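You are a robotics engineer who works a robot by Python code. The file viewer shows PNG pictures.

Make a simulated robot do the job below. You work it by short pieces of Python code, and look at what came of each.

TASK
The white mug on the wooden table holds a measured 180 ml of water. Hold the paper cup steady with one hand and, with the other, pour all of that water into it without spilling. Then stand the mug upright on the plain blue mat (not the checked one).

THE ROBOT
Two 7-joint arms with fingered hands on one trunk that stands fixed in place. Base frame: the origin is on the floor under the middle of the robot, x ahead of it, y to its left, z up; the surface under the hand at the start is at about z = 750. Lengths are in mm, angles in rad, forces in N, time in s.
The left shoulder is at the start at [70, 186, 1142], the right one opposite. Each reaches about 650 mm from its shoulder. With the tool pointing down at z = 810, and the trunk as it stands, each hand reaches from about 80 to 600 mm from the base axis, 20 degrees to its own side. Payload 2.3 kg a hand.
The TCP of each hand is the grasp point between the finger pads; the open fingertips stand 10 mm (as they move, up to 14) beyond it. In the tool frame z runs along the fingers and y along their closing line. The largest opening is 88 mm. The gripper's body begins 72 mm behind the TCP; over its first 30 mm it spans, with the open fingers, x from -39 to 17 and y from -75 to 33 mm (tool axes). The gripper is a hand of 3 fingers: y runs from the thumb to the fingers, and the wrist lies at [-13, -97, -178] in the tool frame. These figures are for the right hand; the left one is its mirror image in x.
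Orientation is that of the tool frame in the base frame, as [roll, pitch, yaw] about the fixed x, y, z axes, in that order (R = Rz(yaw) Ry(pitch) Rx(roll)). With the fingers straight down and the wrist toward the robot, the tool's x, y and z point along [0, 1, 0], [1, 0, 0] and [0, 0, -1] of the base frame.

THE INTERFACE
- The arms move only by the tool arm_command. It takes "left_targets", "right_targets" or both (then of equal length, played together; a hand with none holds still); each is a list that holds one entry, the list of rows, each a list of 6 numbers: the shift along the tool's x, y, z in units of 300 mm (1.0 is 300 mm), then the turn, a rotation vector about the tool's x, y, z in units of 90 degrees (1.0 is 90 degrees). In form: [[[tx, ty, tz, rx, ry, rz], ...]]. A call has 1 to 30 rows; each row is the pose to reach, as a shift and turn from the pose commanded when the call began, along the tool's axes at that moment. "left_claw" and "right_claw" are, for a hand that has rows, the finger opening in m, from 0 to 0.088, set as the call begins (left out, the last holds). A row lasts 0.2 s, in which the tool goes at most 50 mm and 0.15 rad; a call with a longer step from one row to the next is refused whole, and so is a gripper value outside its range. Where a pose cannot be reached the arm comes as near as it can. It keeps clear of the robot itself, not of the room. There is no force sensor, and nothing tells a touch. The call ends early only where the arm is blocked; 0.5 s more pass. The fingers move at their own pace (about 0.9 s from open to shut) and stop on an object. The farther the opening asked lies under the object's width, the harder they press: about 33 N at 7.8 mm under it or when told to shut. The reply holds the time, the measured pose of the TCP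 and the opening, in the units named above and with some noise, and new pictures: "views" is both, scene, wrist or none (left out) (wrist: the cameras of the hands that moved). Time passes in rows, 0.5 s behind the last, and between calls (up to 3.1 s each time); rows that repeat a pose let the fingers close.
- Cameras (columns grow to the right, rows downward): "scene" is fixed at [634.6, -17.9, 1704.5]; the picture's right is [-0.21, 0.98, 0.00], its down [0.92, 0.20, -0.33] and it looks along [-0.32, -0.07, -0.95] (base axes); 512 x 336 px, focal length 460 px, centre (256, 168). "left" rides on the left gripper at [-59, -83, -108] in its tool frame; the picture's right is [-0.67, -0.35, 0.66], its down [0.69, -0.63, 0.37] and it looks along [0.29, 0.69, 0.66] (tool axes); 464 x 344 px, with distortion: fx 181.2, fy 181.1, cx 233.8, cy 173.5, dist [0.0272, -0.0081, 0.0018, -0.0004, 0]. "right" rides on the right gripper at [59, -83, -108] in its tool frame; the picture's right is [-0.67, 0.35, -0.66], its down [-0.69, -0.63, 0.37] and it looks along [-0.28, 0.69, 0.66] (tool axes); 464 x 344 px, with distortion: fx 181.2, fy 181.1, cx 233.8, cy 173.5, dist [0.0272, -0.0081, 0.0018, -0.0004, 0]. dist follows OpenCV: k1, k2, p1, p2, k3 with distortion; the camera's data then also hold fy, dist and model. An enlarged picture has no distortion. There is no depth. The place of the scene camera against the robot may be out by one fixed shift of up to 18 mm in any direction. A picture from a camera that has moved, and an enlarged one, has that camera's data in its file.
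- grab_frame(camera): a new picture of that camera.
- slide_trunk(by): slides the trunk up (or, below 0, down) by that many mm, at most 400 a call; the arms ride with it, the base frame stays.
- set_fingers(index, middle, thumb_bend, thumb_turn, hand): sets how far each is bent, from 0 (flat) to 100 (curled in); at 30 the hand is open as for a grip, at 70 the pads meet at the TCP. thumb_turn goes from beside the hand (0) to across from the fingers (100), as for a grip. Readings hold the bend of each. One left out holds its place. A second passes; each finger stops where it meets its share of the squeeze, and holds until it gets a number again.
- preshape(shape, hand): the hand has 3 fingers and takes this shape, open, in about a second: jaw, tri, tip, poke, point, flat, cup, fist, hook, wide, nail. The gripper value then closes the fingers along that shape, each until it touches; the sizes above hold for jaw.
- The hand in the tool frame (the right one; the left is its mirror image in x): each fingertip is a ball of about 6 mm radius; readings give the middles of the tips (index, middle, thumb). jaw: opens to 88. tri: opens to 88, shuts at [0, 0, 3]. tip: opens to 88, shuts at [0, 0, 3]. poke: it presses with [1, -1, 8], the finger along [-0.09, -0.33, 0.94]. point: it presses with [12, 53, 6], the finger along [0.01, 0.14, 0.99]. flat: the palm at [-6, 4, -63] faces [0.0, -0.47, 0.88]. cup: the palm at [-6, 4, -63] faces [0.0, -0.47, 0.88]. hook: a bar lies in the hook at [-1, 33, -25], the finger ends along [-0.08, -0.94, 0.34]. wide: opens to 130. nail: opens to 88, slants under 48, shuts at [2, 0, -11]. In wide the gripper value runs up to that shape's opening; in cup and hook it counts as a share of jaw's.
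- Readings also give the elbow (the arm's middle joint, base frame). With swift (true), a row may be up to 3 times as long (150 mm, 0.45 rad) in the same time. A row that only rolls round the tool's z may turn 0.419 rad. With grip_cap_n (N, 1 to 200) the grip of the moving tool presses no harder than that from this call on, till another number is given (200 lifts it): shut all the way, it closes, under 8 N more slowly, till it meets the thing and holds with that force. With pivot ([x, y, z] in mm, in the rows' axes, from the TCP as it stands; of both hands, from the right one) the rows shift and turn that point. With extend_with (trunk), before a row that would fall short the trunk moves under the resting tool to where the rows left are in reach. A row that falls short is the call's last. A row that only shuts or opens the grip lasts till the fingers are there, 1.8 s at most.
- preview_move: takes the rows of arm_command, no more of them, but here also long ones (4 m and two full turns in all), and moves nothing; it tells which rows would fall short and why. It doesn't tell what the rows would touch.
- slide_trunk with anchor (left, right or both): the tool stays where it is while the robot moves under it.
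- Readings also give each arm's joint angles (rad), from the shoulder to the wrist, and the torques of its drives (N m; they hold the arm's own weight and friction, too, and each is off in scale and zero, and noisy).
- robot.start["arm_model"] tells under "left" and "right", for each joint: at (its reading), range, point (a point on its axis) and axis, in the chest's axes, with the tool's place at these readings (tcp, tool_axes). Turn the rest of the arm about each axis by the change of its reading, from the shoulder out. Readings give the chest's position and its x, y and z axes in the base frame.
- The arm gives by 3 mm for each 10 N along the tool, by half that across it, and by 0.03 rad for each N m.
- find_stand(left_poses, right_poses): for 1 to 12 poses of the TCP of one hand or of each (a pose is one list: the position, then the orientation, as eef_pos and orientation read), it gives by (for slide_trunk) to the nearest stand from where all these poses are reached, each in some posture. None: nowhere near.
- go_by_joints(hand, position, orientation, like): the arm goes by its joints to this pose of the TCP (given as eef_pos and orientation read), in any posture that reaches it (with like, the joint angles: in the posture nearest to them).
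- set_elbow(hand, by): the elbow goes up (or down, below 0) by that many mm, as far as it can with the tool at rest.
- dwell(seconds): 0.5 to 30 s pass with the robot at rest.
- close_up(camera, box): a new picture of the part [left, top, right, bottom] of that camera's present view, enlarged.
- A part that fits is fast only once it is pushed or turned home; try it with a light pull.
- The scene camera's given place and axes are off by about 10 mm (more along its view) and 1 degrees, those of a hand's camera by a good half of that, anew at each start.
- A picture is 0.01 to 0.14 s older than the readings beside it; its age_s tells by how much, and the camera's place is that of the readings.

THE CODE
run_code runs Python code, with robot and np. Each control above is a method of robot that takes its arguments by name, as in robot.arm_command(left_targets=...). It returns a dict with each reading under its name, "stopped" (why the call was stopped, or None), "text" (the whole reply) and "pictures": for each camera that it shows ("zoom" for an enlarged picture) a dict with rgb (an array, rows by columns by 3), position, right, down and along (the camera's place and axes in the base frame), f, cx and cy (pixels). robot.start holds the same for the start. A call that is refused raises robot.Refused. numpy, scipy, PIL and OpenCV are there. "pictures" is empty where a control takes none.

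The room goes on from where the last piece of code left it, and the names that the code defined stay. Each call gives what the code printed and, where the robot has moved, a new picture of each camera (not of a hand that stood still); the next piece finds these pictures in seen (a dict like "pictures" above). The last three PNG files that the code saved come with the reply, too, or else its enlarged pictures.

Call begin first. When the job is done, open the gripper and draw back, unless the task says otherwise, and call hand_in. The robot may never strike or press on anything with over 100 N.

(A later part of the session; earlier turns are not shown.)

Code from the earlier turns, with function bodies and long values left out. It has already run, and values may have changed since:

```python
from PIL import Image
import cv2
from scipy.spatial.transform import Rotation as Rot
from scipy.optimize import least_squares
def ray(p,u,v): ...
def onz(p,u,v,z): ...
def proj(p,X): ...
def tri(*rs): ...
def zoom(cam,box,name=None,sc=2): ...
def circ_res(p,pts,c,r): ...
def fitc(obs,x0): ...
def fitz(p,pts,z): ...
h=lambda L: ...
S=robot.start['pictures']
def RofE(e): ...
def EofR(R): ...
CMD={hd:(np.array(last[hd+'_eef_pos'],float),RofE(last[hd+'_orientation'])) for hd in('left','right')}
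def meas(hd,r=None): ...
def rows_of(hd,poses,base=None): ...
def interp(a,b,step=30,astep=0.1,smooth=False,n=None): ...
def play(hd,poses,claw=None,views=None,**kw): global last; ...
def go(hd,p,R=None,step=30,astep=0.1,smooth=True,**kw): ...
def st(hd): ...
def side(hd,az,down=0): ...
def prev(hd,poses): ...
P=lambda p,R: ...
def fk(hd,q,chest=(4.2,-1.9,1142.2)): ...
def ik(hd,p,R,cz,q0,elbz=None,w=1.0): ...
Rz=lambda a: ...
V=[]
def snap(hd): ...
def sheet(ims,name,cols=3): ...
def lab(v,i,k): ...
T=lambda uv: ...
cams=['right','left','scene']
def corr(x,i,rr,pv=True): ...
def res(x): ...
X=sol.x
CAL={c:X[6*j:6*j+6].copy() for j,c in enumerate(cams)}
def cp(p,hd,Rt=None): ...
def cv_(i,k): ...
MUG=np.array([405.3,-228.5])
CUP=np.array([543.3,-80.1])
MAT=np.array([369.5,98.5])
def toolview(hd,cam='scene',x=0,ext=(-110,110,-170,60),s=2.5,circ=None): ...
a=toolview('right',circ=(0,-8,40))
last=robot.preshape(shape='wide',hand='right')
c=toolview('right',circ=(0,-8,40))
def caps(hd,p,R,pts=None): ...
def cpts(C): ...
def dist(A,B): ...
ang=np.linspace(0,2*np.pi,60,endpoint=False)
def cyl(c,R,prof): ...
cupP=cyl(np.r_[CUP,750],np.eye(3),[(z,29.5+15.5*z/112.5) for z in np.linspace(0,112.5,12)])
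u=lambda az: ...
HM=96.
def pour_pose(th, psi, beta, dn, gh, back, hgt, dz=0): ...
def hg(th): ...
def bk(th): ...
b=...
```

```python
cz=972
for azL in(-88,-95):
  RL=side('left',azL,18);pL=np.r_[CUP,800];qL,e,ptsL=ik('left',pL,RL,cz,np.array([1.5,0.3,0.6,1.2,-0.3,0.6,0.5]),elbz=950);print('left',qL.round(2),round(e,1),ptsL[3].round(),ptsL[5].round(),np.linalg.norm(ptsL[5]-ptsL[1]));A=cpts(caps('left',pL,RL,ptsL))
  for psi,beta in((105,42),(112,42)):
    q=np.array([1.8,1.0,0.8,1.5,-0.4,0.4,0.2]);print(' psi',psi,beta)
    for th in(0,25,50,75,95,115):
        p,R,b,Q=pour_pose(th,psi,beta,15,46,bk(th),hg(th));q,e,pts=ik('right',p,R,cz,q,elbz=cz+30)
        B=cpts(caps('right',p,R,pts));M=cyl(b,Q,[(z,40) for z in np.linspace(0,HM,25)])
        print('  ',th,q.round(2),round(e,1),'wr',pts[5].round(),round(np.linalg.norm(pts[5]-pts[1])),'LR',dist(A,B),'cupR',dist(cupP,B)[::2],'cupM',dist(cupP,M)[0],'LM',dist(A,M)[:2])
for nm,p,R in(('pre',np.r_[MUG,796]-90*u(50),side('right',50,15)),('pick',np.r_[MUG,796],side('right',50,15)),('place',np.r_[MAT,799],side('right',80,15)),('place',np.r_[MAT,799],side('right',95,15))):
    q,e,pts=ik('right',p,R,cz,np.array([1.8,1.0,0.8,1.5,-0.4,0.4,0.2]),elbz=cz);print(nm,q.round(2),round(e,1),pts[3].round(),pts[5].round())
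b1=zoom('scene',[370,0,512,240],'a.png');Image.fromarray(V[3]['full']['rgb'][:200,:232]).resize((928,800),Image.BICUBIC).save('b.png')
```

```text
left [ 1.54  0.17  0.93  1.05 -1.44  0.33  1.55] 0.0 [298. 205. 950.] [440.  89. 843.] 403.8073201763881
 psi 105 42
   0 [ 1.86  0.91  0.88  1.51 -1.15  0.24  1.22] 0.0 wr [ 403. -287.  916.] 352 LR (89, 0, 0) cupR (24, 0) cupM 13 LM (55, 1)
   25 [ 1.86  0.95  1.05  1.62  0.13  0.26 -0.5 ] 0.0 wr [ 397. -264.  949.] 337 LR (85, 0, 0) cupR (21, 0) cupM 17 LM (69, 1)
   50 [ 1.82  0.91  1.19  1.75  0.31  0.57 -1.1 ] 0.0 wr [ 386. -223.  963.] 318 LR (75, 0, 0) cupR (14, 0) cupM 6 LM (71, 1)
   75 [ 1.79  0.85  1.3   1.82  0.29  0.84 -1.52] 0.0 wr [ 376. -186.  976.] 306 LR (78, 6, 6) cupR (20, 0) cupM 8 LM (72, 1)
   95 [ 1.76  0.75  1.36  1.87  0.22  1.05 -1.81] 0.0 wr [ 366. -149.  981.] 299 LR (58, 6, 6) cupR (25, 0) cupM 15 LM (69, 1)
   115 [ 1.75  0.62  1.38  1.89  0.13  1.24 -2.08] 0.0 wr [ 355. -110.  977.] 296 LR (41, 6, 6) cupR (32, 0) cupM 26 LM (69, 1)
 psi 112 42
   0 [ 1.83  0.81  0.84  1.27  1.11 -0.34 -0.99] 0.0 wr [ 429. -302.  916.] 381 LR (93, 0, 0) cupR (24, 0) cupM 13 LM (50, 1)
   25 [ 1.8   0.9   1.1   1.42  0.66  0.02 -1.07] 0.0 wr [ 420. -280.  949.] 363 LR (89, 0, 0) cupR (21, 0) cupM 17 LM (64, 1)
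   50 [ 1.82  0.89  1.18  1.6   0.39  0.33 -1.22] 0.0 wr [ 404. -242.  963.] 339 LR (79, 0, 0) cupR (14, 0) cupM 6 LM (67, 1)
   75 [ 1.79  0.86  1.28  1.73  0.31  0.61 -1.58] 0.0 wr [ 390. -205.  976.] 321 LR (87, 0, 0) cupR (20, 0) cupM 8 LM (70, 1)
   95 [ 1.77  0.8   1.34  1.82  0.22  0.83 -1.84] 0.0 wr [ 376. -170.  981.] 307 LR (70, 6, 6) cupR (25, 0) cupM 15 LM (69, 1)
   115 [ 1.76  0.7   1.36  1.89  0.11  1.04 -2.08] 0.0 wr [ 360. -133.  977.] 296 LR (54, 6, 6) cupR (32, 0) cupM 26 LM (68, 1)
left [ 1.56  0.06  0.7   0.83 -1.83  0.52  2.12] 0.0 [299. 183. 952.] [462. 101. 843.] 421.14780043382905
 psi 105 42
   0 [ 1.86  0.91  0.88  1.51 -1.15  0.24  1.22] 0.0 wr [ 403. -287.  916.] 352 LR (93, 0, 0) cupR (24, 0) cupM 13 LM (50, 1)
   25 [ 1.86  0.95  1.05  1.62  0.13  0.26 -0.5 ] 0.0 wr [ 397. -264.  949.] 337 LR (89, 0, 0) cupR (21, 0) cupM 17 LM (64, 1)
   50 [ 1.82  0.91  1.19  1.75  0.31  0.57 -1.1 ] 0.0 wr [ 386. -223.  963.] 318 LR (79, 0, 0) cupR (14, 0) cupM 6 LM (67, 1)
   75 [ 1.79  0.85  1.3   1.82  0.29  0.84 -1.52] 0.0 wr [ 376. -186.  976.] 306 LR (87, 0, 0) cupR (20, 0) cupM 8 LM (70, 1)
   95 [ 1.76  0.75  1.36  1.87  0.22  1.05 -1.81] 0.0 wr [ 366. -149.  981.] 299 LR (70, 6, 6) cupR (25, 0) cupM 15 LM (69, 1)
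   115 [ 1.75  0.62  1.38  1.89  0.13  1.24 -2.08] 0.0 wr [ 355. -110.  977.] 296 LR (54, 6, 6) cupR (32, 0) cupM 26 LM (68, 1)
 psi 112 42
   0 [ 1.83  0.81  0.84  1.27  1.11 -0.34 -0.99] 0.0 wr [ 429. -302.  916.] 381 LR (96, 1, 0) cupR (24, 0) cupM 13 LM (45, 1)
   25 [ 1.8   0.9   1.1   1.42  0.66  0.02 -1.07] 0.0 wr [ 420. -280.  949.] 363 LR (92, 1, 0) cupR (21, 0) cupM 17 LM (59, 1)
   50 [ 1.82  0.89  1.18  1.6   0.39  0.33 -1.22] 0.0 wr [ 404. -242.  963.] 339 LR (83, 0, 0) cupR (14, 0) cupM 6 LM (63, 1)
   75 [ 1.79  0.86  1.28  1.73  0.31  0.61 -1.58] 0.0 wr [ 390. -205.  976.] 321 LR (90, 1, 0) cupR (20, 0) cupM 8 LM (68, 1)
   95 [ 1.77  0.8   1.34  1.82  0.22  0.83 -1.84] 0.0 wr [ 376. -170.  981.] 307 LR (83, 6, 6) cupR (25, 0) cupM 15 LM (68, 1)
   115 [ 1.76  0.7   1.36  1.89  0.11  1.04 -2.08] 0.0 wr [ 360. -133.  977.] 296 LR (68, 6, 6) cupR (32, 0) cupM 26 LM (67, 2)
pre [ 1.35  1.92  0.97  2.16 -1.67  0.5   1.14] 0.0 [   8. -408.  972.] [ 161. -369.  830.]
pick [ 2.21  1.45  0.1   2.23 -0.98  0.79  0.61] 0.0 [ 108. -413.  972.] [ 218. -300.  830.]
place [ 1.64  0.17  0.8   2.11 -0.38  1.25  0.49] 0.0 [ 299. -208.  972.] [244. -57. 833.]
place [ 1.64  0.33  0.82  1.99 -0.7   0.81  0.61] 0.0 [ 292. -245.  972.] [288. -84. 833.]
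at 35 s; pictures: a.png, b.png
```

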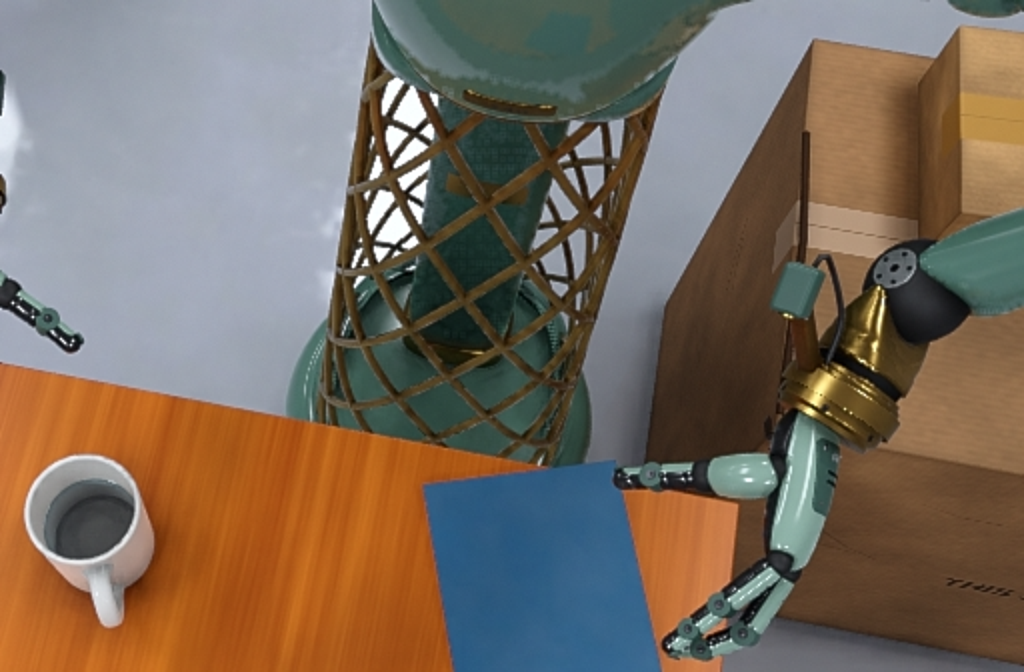

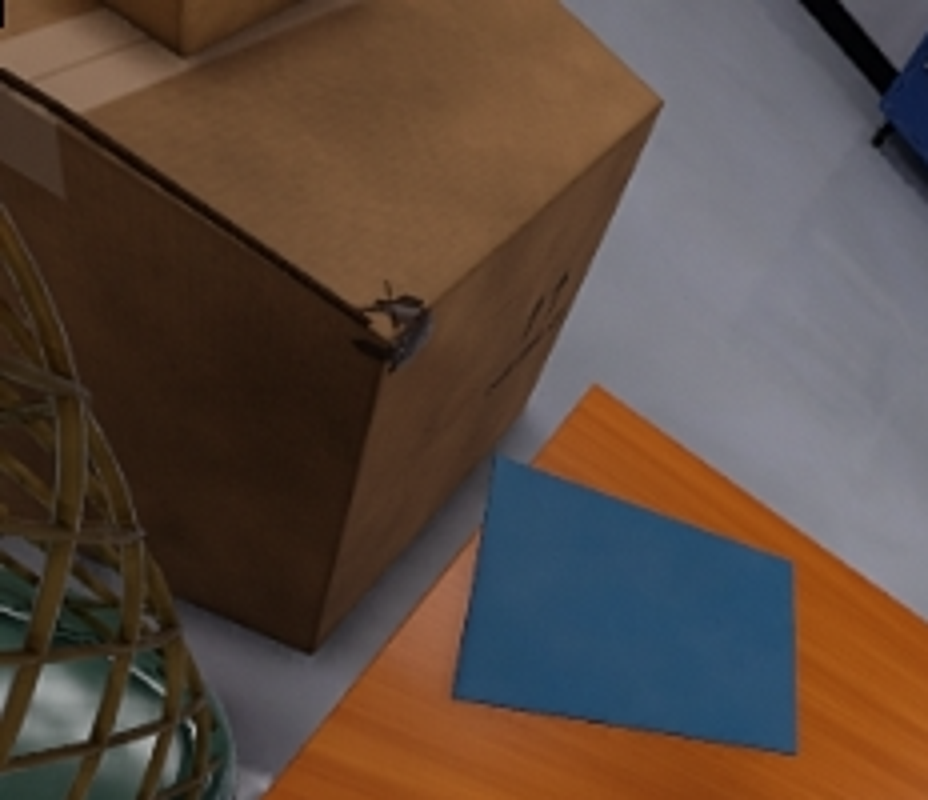

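```python
bb=cp(b1,'scene');f3=cv_(3,'full')
print(tri(ray(bb,770/2,412/2),ray(f3,395/4,335/4)));Xb,e=tri(ray(bb,918/2,243/2),ray(f3,183/4,55/4));print(Xb,e)
for z in(650,700,750,800):print(onz(bb,960/2,212/2,z).round())
```

```text
(array([139.47496897, 280.08511821, 630.07601287]), [6.5, 6.5])
[-64.81480739 402.15984124 612.78261741] [8.6, 8.6]
[-91. 424. 650.]
[-56. 403. 700.]
[-22. 382. 750.]
[ 13. 361. 800.]
at 35 s; pictures: none, as the robot has not moved
```

```python
last=robot.slide_trunk(by=-170,anchor='both');print(last['stopped']);st('left');st('right')
CMD['left']=meas('left');CMD['right']=meas('right')
last=robot.preshape(shape='wide',hand='left')
RL=side('left',-86,18)
pre=np.r_[CUP,800]-90*u(-86)
path=interp(CMD['left'],(pre+[0,0,70],RL),smooth=True)+interp((pre+[0,0,70],RL),(pre,RL),step=15,smooth=True)
path2=interp((pre,RL),(np.r_[CUP,800],RL),step=15)
prev('left',path+path2);
```

```text
None
left t 37.2 p [400.1 129.6 979.5] err [ 0.1 -0.4 -0.5] rot [ 0.  -0.1 -0.1] w 87.6 q [2.876, 0.798, 0.014, 2.515, -0.25, 0.562, 0.485] elb [133.7, 347.8, 1200.5] chest [1.2, -1.6, 1051.6]
right t 37.2 p [ 378.5 -258.6  980. ] err [-1.5  1.4  0. ] rot [-0.   0.1  0.1] w 78.3 q [1.522, 2.002, 1.358, 2.368, -0.536, 0.079, 0.248] elb [-4.1, -401.7, 1051.7] chest [1.2, -1.6, 1051.6]
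every row is in reach
left fingertips at the last pose, as now bent (base frame): [[612.0, -66.0, 808.0], [613.0, -63.0, 794.0], [473.0, -73.0, 802.0]]
at 38 s; pictures: scene, left
```

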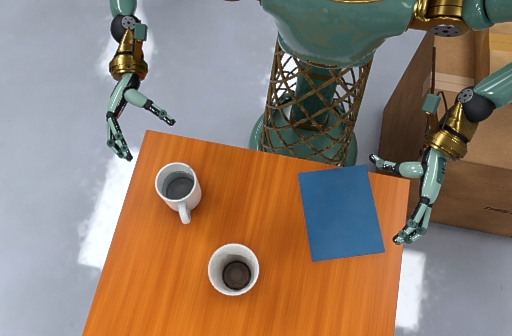

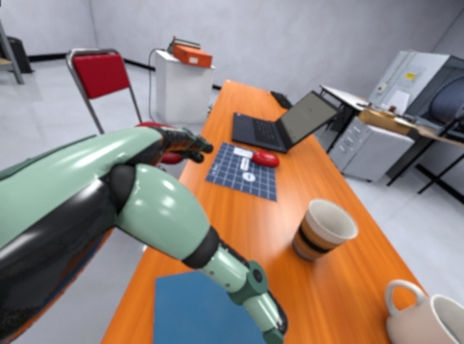

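```python
go('left',(520,50,950),RL);go('right',(430,-300,950),side('right',50,15))
last=robot.slide_trunk(by=-75,anchor='both');print(last['stopped']);st('left');st('right')
CMD['left']=meas('left');CMD['right']=meas('right')
path=interp(CMD['left'],(pre+[0,0,60],RL),smooth=True)+interp((pre+[0,0,60],RL),(pre,RL),step=15,smooth=True)
prev('left',path+path2);
```

```text
None
left t 43.6 p [522.   49.5 951. ] err [ 2.  -0.5  1. ] rot [0.2 0.3 0.2] w 129.9 q [1.761, 0.838, 1.377, 1.59, -1.033, -0.216, 0.955] elb [237.7, 338.6, 1004.9] chest [3.8, -1.4, 976.9]
right t 43.6 p [ 429.1 -299.1  951.5] err [-0.9  0.9  1.5] rot [ 0.1 -0.1  0. ] w 78.3 q [0.812, 1.93, 2.194, 2.15, -0.068, 0.072, 0.075] elb [33.0, -409.5, 1029.3] chest [3.8, -1.4, 976.9]
every row is in reach
left fingertips at the last pose, as now bent (base frame): [[613.0, -67.0, 807.0], [613.0, -62.0, 794.0], [472.0, -74.0, 802.0]]
at 44 s; pictures: scene, right, left
```

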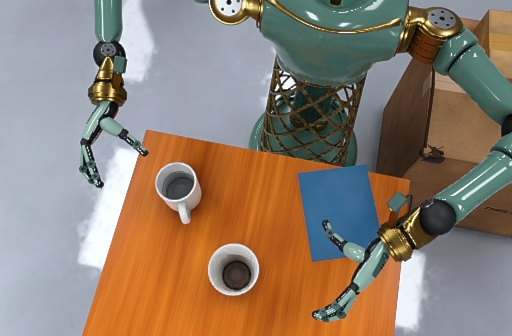

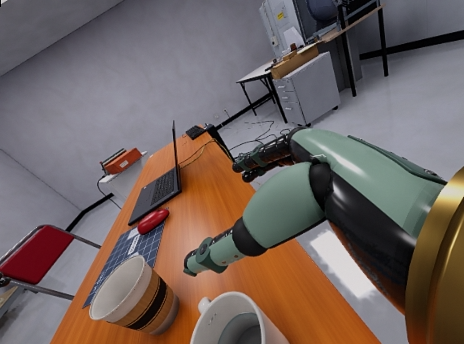

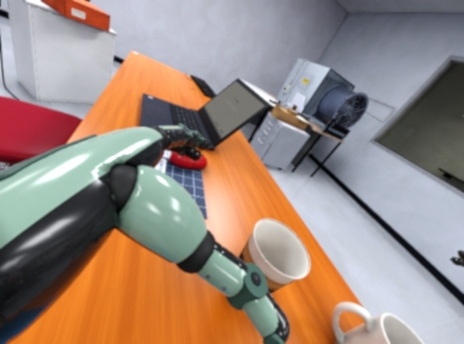

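```python
play('left',path);last=robot.dwell(seconds=0.5);st('left')
def overlay(cam,box,rings,name=None,sc=2):
    z=cp(zoom(cam,box),cam);im=cv2.resize(z['rgb'],None,fx=sc,fy=sc,interpolation=cv2.INTER_CUBIC)
    for Rg in rings:
        for a,b in proj(z,Rg[:,:3]):
            if abs(a)<2000 and abs(b)<2000: cv2.circle(im,(int(a*sc),int(b*sc)),1,(0,255,0),-1)
    if name: Image.fromarray(im).save(name)
    return z,im
cupR=[cyl(np.r_[CUP,750],np.eye(3),[(112.5,45),(0,29.5)])]
def boxof(cam,pts,m=10):
    f=cp(robot.grab_frame(camera=cam)['pictures'][cam],cam);uv=proj(f,pts[:,:3]);H_,W_=f['rgb'].shape[:2]
    l,t=np.maximum(uv.min(0)-m,0);r,b=np.minimum(uv.max(0)+m,[W_,H_]);return [int(l),int(t),int(r),int(b)]
overlay('left',boxof('left',cupR[0]),cupR,'a.png');
```

```text
left t 46.8 p [537.4   8.  797.8] err [ 0.4 -1.7 -2.2] rot [-0.1 -0.2 -0.2] w 129.9 q [1.045, 0.56, 1.861, 1.271, -1.025, -0.19, 0.38] elb [250.7, 291.0, 877.6] chest [3.9, -1.9, 977.0]
at 47 s; pictures: scene, left, a.png
```

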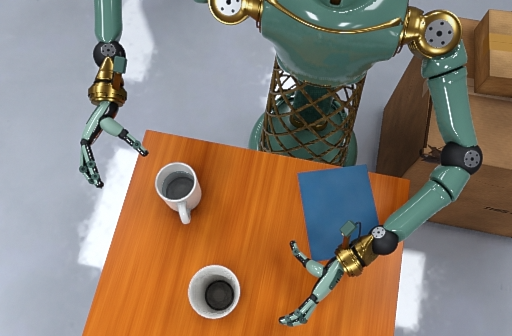

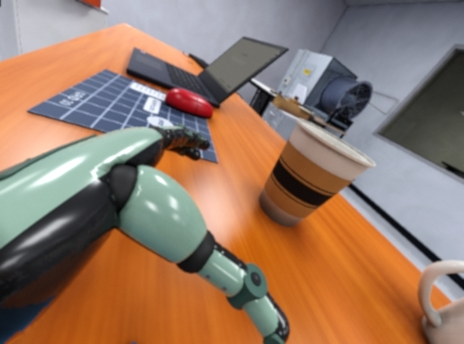

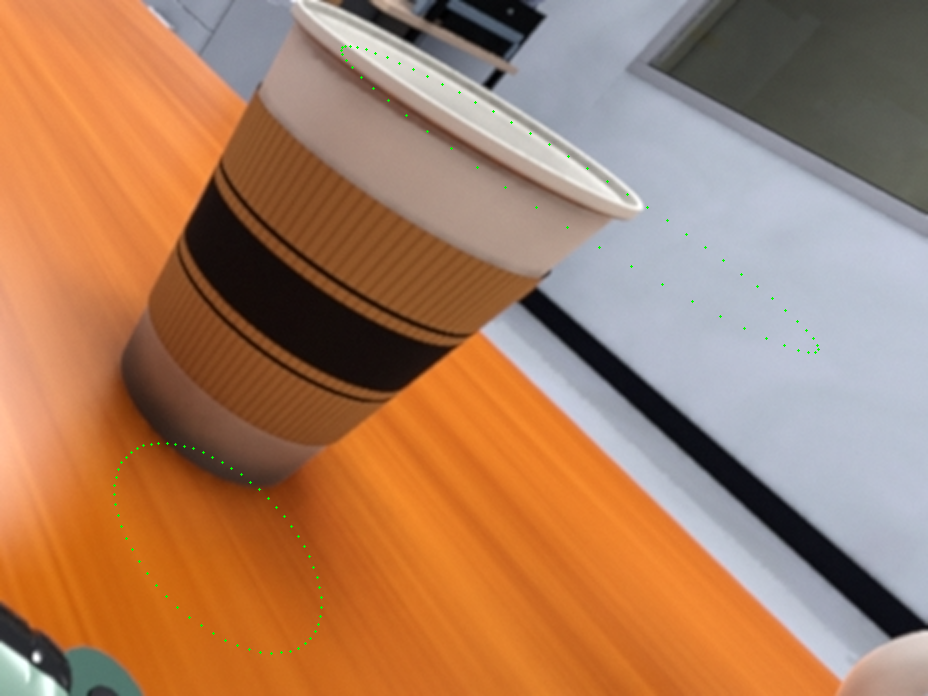

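```python
def fit_rim_scene(c0,z,r0,name=None):
    ring=cyl(np.r_[c0,0],np.eye(3),[(z,r0+18)])
    zz=cp(zoom('scene',boxof('scene',ring,3)),'scene');im=zz['rgb'].astype(np.float32)
    sat=(im[...,0]-im[...,2])/(im.sum(2)+1);pts=[]
    for a in ang:
        rs=np.arange(r0-14,r0+16,0.2);W=np.c_[c0[0]+rs*np.cos(a),c0[1]+rs*np.sin(a),np.full(len(rs),z)]
        m=proj(zz,W).astype(np.float32);v=cv2.remap(sat,m[None,:,0],m[None,:,1],cv2.INTER_LINEAR)[0]
        j=np.where(v>0.2)[0]
        if len(j) and j[0]>0: pts.append(W[j[0],:2])
    pts=np.array(pts)
    r=least_squares(lambda x:np.hypot(*(pts-x[:2]).T)-x[2],[*c0,r0],loss='cauchy',f_scale=0.5)
    if name: Image.fromarray(zz['rgb']).save(name)
    return r.x.round(1),len(pts),np.median(np.abs(r.fun)).round(2)
sc0=cp(S['scene'],'scene');c0=onz(sc0,214,292,862.5)[:2];print(c0)
print(fit_rim_scene(c0,862.5,45,'a.png'))
last=robot.dwell(seconds=3);print(last['text'])
print(fit_rim_scene(c0,862.5,45))
mugR=[cyl(np.r_[MUG,750],np.eye(3),[(95,40),(3,38)])]
overlay('scene',[130,140,400,330],mugR+cupR+[X[18:30].reshape(4,3)],'b.png');
```

```text
[ 588.61190915 -103.84752156]
(array([ 587.4, -104.1,   45.2]), 60, np.float64(0.04))
time_s: 49.8
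left_eef_pos: [537.4, 8.0, 797.8]
left_orientation: [3.132, 1.259, 1.628]
left_grip_width: 129.9
left_shape: wide
left_bend: [13.0, 15.0, 0.0, 100.0]
left_fingertips: [[-5.0, 69.9, -12.9], [8.9, 71.3, -11.7], [-0.2, -70.7, -12.2]]
left_joint angles: [1.045, 0.56, 1.861, 1.271, -1.025, -0.19, 0.38]
left_joint torques: [6.13, 0.54, 3.06, 1.99, 0.11, 0.44, -0.13]
left_elbow: [250.7, 291.0, 877.6]
right_eef_pos: [429.1, -299.1, 951.0]
right_orientation: [3.141, -1.312, 0.874]
right_grip_width: 78.3
right_shape: wide
right_bend: [34.0, 35.0, 35.0, 98.0]
right_fingertips: [[5.5, 44.2, 3.7], [-8.3, 45.1, 2.3], [-0.2, -45.6, 2.2]]
right_joint angles: [0.815, 1.929, 2.19, 2.152, -0.07, 0.075, 0.075]
right_joint torques: [1.85, 3.24, 3.28, -0.36, -0.08, 0.13, -0.08]
right_elbow: [33.0, -409.5, 1029.3]
trunk travel left (down, up): [-533.0, 307.0]
chest position: [3.9, -1.9, 977.0]
chest axes: [[1.0, 0.0, -0.004], [0.0, 1.0, 0.0016], [0.004, -0.0016, 1.0]]
(array([ 587.4, -104.1,   45.2]), 60, np.float64(0.05))
at 50 s; pictures: scene, a.png, b.png
```

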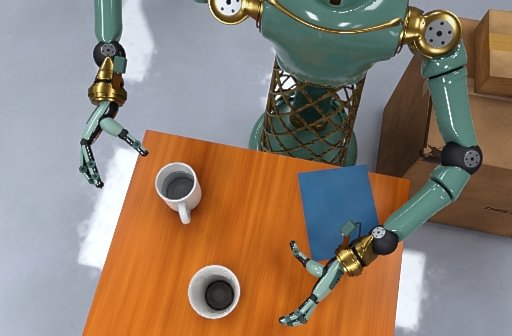

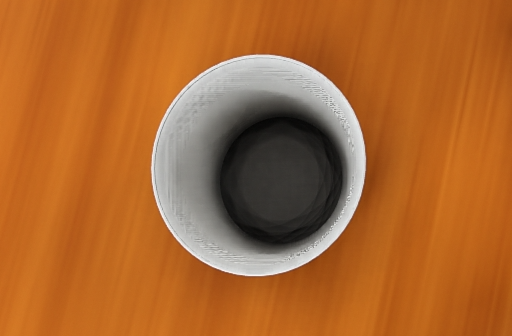

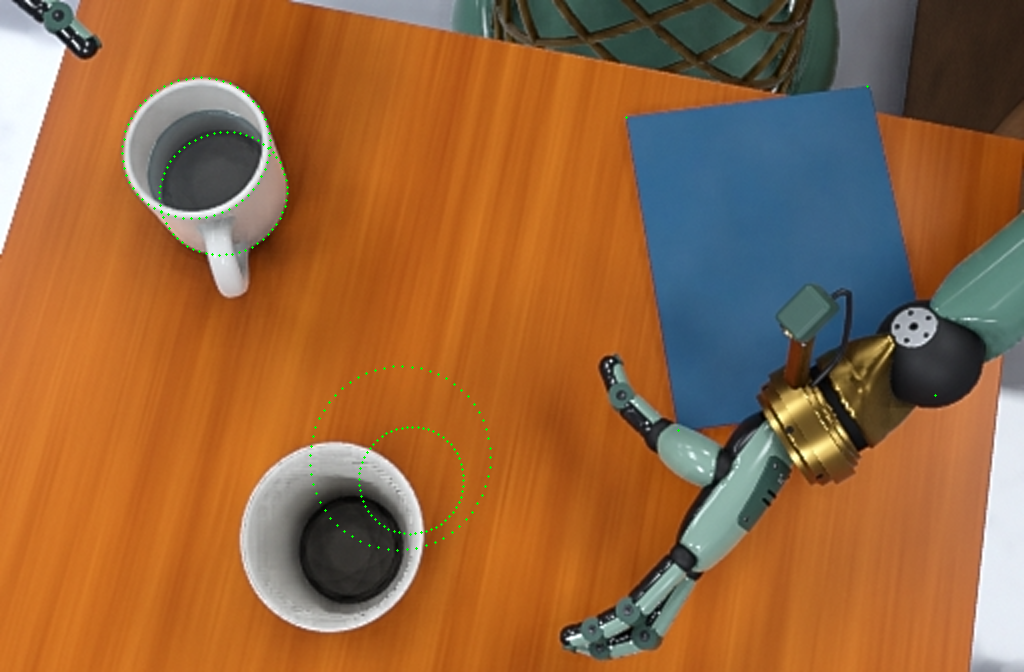

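```python
CUP0=CUP.copy();CUP=np.array([587.4,-104.1]);CUP1=CUP.copy()
RL=side('left',-76,18)
pre=np.r_[CUP,801]-85*u(-76)
go('left',CMD['left'][0]+[0,0,20])
last=robot.slide_trunk(by=-30,anchor='both');print(last['stopped'])
CMD['left']=meas('left');CMD['right']=meas('right')
path=interp(CMD['left'],(pre,RL),step=15,smooth=True);path2=interp((pre,RL),(np.r_[CUP,801],RL),step=15)
prev('left',path+path2)
play('left',path);last=robot.dwell(seconds=0.5);st('left')
print(fit_rim_scene(CUP,862.5,45))
cupR=[cyl(np.r_[CUP,750],np.eye(3),[(112.5,45),(0,29.5)])]
overlay('left',boxof('left',cupR[0]),cupR,'a.png');
```

```text
None
every row is in reach
left fingertips at the last pose, as now bent (base frame): [[653.0, -77.0, 810.0], [653.0, -73.0, 797.0], [516.0, -109.0, 806.0]]
left t 53.4 p [566.  -22.5 802.1] err [-0.8 -0.9  1.1] rot [0.3 0.1 0.1] w 129.9 q [1.609, 0.37, 0.997, 1.306, -0.698, 0.342, 0.787] elb [292.4, 250.4, 951.3] chest [4.3, -0.9, 952.6]
(array([ 587.4, -104.1,   45.2]), 60, np.float64(0.01))
at 53 s; pictures: scene, left, a.png
```

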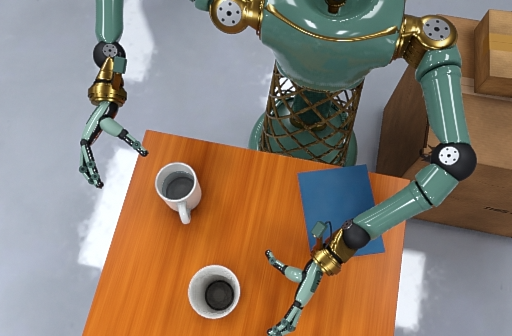

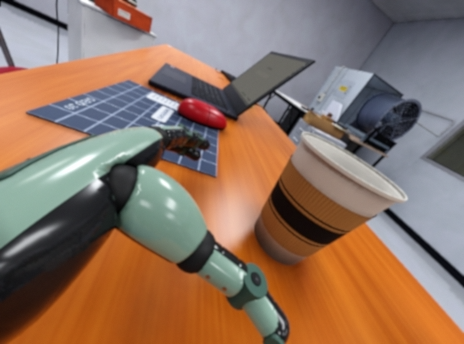

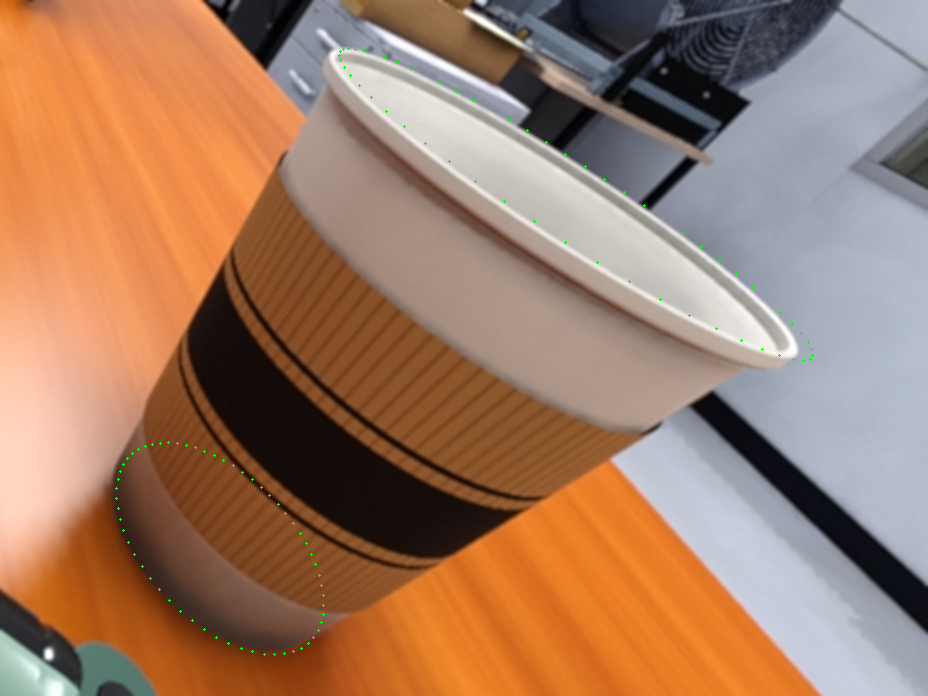

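```python
tgt=np.r_[CUP+[0.5,0],801]+1*u(-76)
go('left',tgt,RL,step=14);play('left',[CMD['left']]*3,claw=0.094);st('left');print(last['left_fingertips'])
print(fit_rim_scene(CUP,862.5,45))
Image.fromarray(toolview('left',circ=(0,-1,38),s=3)).save('a.png')
```

```text
left t 57.7 p [ 588.2 -105.6  801.2] err [ 0.1 -0.5  0.2] rot [-0.2  0.   0.1] w 94.0 q [1.517, -0.003, 1.026, 0.852, -0.62, 0.237, 0.813] elb [297.0, 165.1, 930.3] chest [4.1, -3.3, 952.8]
[[-5.0, 51.6, 1.0], [9.0, 52.9, 0.9], [0.3, -53.8, 0.6]]
(array([ 587.4, -104.1,   45.2]), 60, np.float64(0.02))
at 58 s; pictures: scene, left, a.png
```

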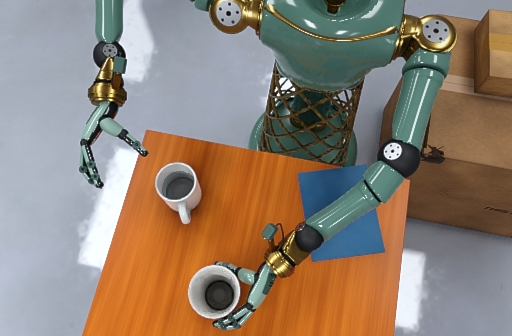

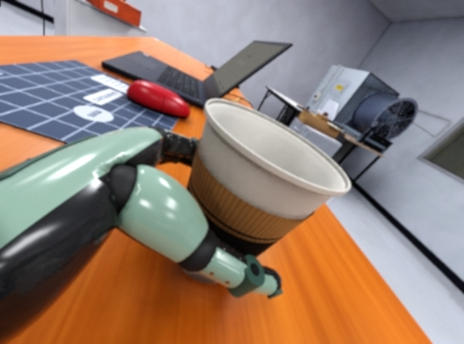

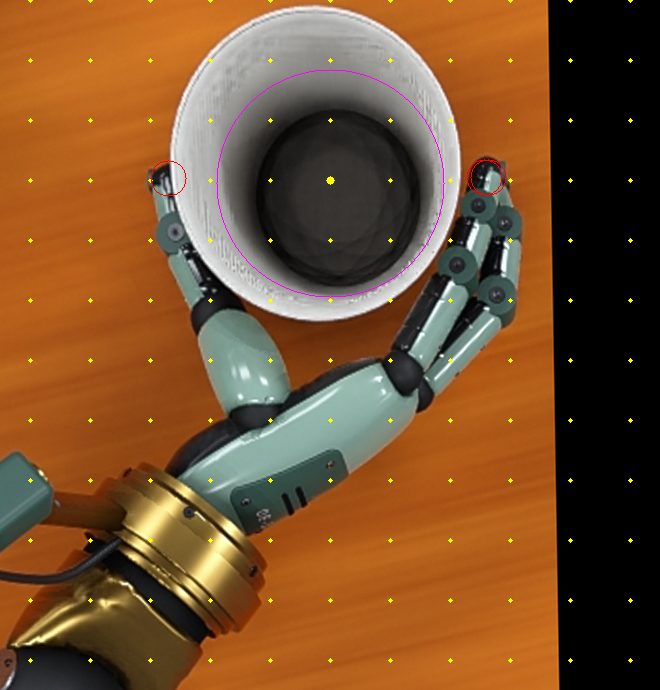

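```python
play('left',[CMD['left']]*8,claw=0.0,grip_cap_n=4);st('left');print(last['left_fingertips'],last['left_bend']);print(last['text'])
last=robot.dwell(seconds=1);print(last['left_grip_width'],last['left_fingertips'])
print(fit_rim_scene(CUP,862.5,45))
Image.fromarray(toolview('left',circ=(0,-1,38),s=3)).save('a.png')
overlay('left',boxof('left',cupR[0]),cupR,'b.png');
```

```text
left t 60.7 p [ 588.2 -105.6  801.3] err [ 0.1 -0.5  0.3] rot [-0.2 -0.1  0.1] w 69.8 q [1.517, -0.003, 1.026, 0.852, -0.62, 0.237, 0.813] elb [297.4, 166.6, 926.5] chest [4.1, -3.3, 952.8]
[[-4.2, 30.8, 3.0], [9.4, 29.6, 2.8], [0.0, -51.0, 0.1]] [47.0, 49.0, 35.0, 98.0]
time_s: 60.7
left_eef_pos: [588.2, -105.6, 801.3]
left_orientation: [3.139, 1.26, 1.815]
left_grip_width: 69.8
left_shape: wide
left_bend: [47.0, 49.0, 35.0, 98.0]
left_fingertips: [[-4.2, 30.8, 3.0], [9.4, 29.6, 2.8], [0.0, -51.0, 0.1]]
left_joint angles: [1.517, -0.003, 1.026, 0.852, -0.62, 0.237, 0.813]
left_joint torques: [6.89, -0.11, 2.02, -0.01, -0.11, 0.61, -0.13]
left_elbow: [297.4, 166.6, 926.5]
right_eef_pos: [428.7, -299.5, 950.1]
right_orientation: [3.141, -1.312, 0.874]
right_grip_width: 78.3
right_shape: wide
right_bend: [34.0, 35.0, 35.0, 98.0]
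right_fingertips: [[5.5, 44.2, 3.7], [-8.3, 45.1, 2.3], [-0.2, -45.6, 2.2]]
right_joint angles: [0.679, 2.002, 2.365, 2.145, -0.084, 0.047, 0.188]
right_joint torques: [1.84, 3.48, 3.27, -0.74, -0.06, 0.19, -0.09]
right_elbow: [33.3, -399.4, 1028.4]
left joints allow a turn about the tool's z of: [0.0, -0.698]
trunk travel left (down, up): [-511.0, 329.0]
chest position: [4.1, -3.3, 952.8]
chest axes: [[1.0, 0.0, -0.0044], [0.0, 1.0, 0.0028], [0.0044, -0.0028, 1.0]]
67.5 [[-5.5, 28.4, 3.9], [8.8, 27.9, 2.6], [0.0, -51.0, 0.1]]
(array([ 579.7, -106.1,   44.4]), 58, np.float64(0.77))
at 62 s; pictures: scene, left, a.png, b.png
```

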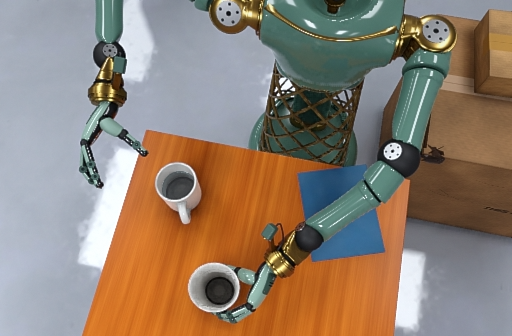

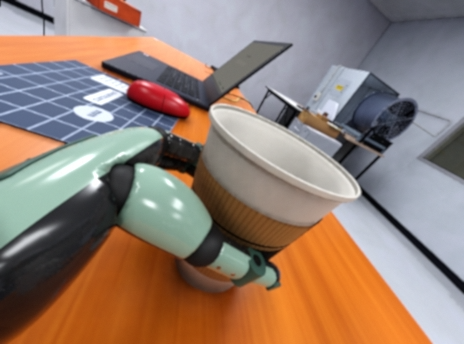

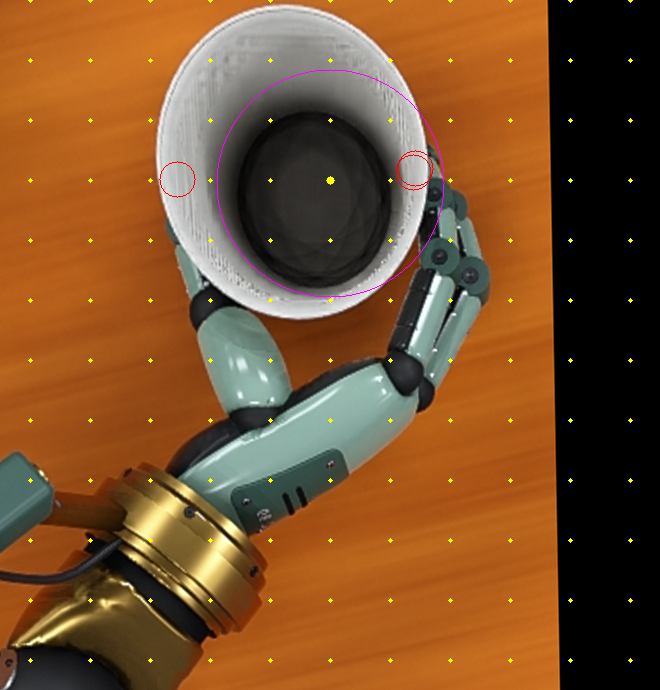

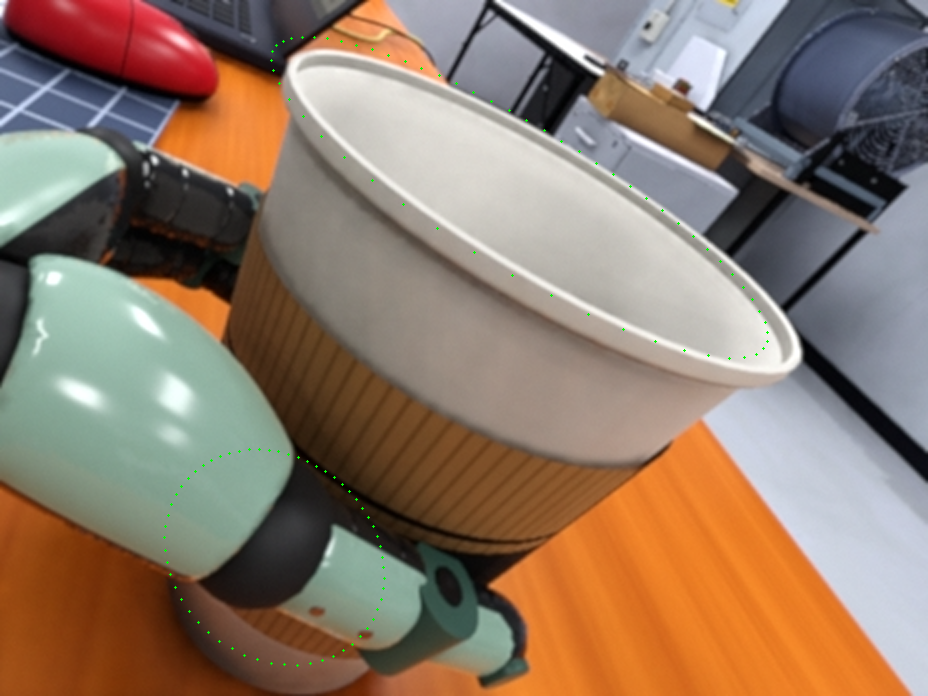

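```python
play('left',[CMD['left']]*5,claw=0.075,grip_cap_n=2.5);print(last['left_grip_width'],last['left_fingertips'],last['left_bend'])
def rim_ell(c0,z=862.5,r0=45,name=None):
    ring=cyl(np.r_[c0,0],np.eye(3),[(z,r0+18)])
    zz=cp(zoom('scene',boxof('scene',ring,3)),'scene');im=zz['rgb'].astype(np.float32)
    sat=(im[...,0]-im[...,2])/(im.sum(2)+1);pts=[]
    for a in ang:
        rs=np.arange(r0-14,r0+16,0.2);W=np.c_[c0[0]+rs*np.cos(a),c0[1]+rs*np.sin(a),np.full(len(rs),z)]
        m=proj(zz,W).astype(np.float32);v=cv2.remap(sat,m[None,:,0],m[None,:,1],cv2.INTER_LINEAR)[0]
        j=np.where(v>0.2)[0]
        if len(j) and j[0]>0: pts.append(W[j[0],:2])
    pts=np.array(pts)
    def f(x):
        d=pts-x[:2];a=np.arctan2(d[:,1],d[:,0]);return np.hypot(*d.T)-x[2]-x[3]*np.cos(2*a)-x[4]*np.sin(2*a)
    r=least_squares(f,[*c0,r0,0,0],loss='cauchy',f_scale=0.3)
    if name: Image.fromarray(zz['rgb']).save(name)
    return r.x.round(1),len(pts),np.median(np.abs(r.fun)).round(2)
print(rim_ell(CUP+[-4,0]))
for i in range(2):
    last=robot.dwell(seconds=1.5);print(last['left_grip_width'],last['left_fingertips'],last['left_bend'])
print(rim_ell(CUP+[-2,0],name='b.png'))
Image.fromarray(toolview('left',circ=(0,-1,38),s=3)).save('a.png')
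```

```text
77.4 [[-4.9, 42.4, 3.2], [8.4, 42.1, 4.6], [0.2, -44.3, 2.6]] [36.0, 37.0, 32.0, 98.0]
(array([ 588.8, -106.4,   45.1,   -0.1,   -0.1]), 52, np.float64(0.05))
73.8 [[-4.7, 42.6, 2.6], [9.2, 40.5, 3.5], [0.2, -43.6, 2.8]] [37.0, 38.0, 36.0, 98.0]
75.2 [[-5.0, 43.3, 2.6], [9.2, 42.7, 4.2], [0.2, -43.6, 2.8]] [36.0, 36.0, 36.0, 98.0]
(array([ 588.3, -105.6,   45.2,   -0. ,   -0. ]), 55, np.float64(0.06))
at 67 s; pictures: scene, left, b.png, a.png
```

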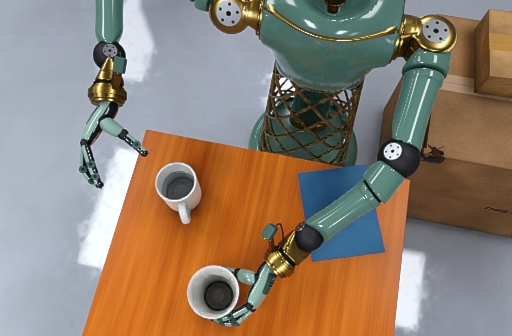

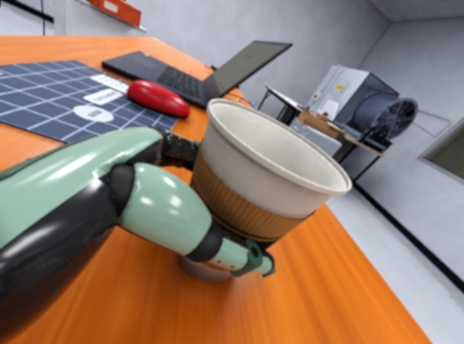

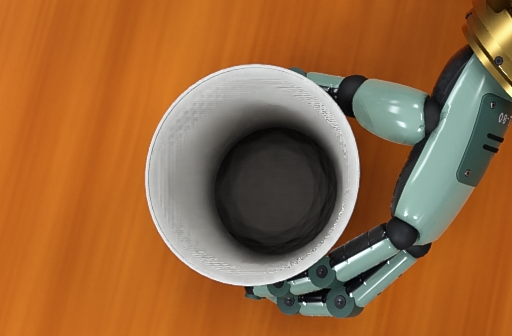

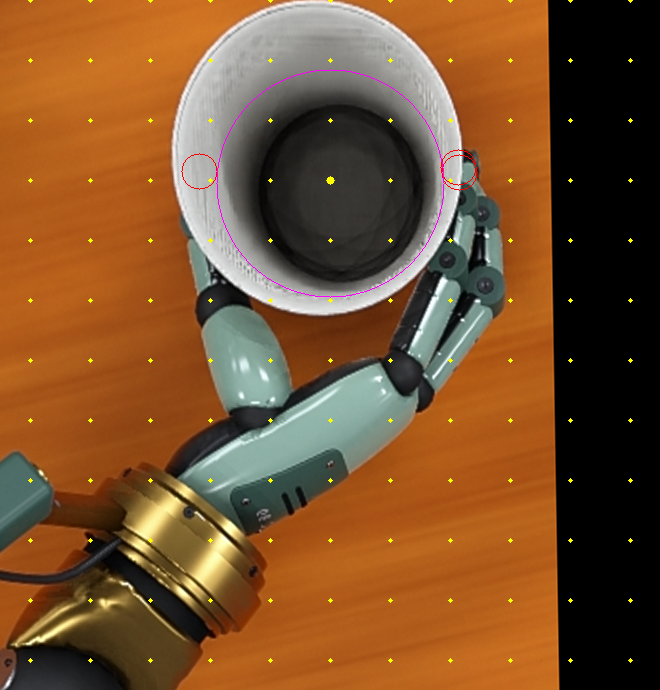

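```python
play('left',[CMD['left']]*5,claw=0.0715,grip_cap_n=2.5);print(last['left_grip_width'],last['left_fingertips'],last['left_bend'])
print(rim_ell(CUP))
for i in range(4):
    last=robot.dwell(seconds=1.5);print(last['left_grip_width'],last['left_fingertips'],last['left_bend'],rim_ell(CUP))
overlay('left',[130,70,370,310],[],'a.png');
```

```text
70.9 [[-5.0, 40.6, 4.5], [9.1, 40.6, 5.0], [0.0, -41.2, 3.6]] [38.0, 38.0, 38.0, 98.0]
(array([ 587.8, -105.7,   44.8,   -0.3,   -0.3]), 58, np.float64(0.05))
68.2 [[-5.0, 39.8, 2.6], [9.2, 40.2, 4.6], [0.0, -42.2, 2.2]] [39.0, 39.0, 39.0, 98.0] (array([ 587.6, -104.9,   44.8,   -0.4,   -0.3]), 58, np.float64(0.05))
68.9 [[-5.0, 39.8, 2.6], [8.9, 41.1, 3.4], [0.0, -42.2, 2.2]] [39.0, 38.0, 39.0, 99.0] (array([ 587. , -104.9,   44.8,   -0.4,   -0.3]), 56, np.float64(0.06))
66.2 [[-5.0, 39.8, 2.6], [9.2, 40.8, 3.2], [-0.2, -41.3, 2.4]] [39.0, 39.0, 40.0, 99.0] (array([ 587.3, -104.5,   44.7,   -0.5,   -0.3]), 58, np.float64(0.07))
66.2 [[-5.0, 39.8, 2.6], [9.2, 40.8, 3.2], [-0.2, -41.3, 2.4]] [39.0, 39.0, 40.0, 99.0] (array([ 587.3, -104.5,   44.6,   -0.5,   -0.3]), 57, np.float64(0.06))
at 74 s; pictures: scene, left, a.png
```

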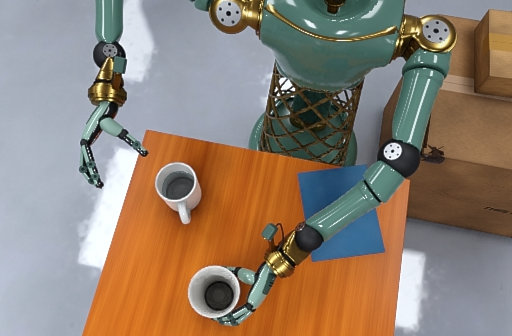

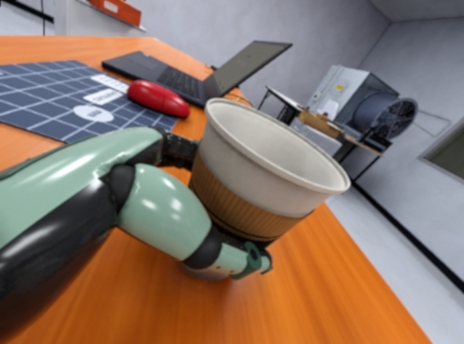

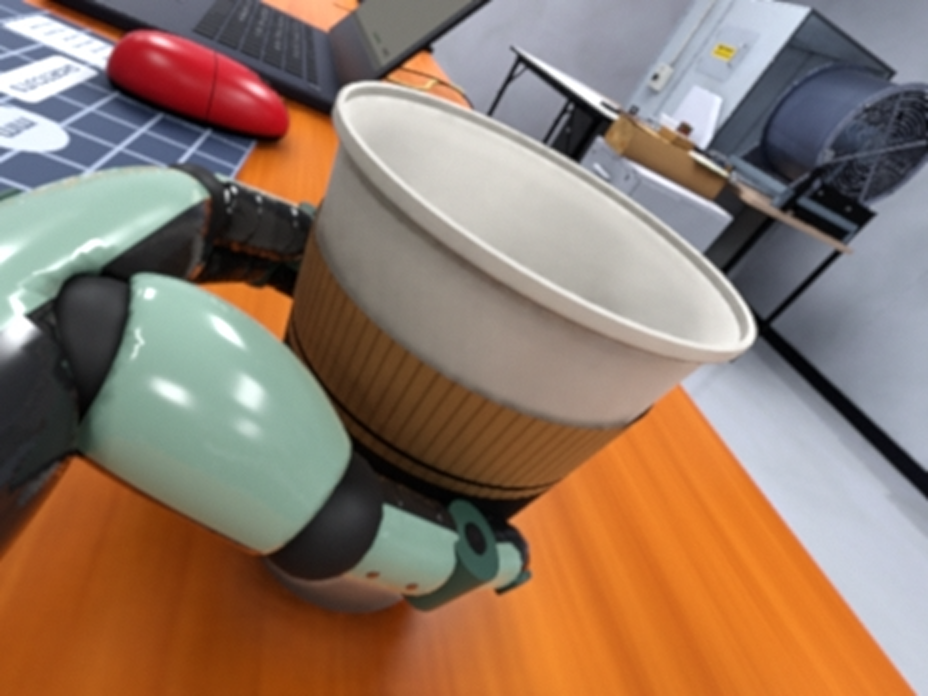

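```python
d=(CUP0-CUP1)/np.linalg.norm(CUP0-CUP1)
RL=side('left',-81,18)
go('left',CMD['left'][0]+np.r_[18*d,0],RL,step=2.5,astep=0.012);last=robot.dwell(seconds=1);st('left');print(last['left_fingertips'])
e=rim_ell(CUP+18*d);print(e);CUP=e[0][:2]
cupR=[cyl(np.r_[CUP,750],np.eye(3),[(112.5,45),(0,29.5)])]
overlay('left',[130,70,370,310],cupR,'a.png');
overlay('scene',[130,140,330,330],mugR+cupR,'b.png');
```

```text
left t 77.5 p [573.9 -96.1 801.8] err [1.6 0.4 0.8] rot [ 0.1  0.1 -0. ] w 66.3 q [1.478, 0.124, 1.173, 0.976, -0.84, 0.169, 0.834] elb [298.5, 195.3, 923.0] chest [4.1, -3.1, 952.8]
[[-5.0, 39.8, 2.6], [9.3, 39.6, 4.3], [-0.2, -41.3, 2.4]]
(array([571.1, -95.6,  44.7,  -0.6,  -0.2]), 58, np.float64(0.05))
at 78 s; pictures: scene, left, a.png, b.png
```

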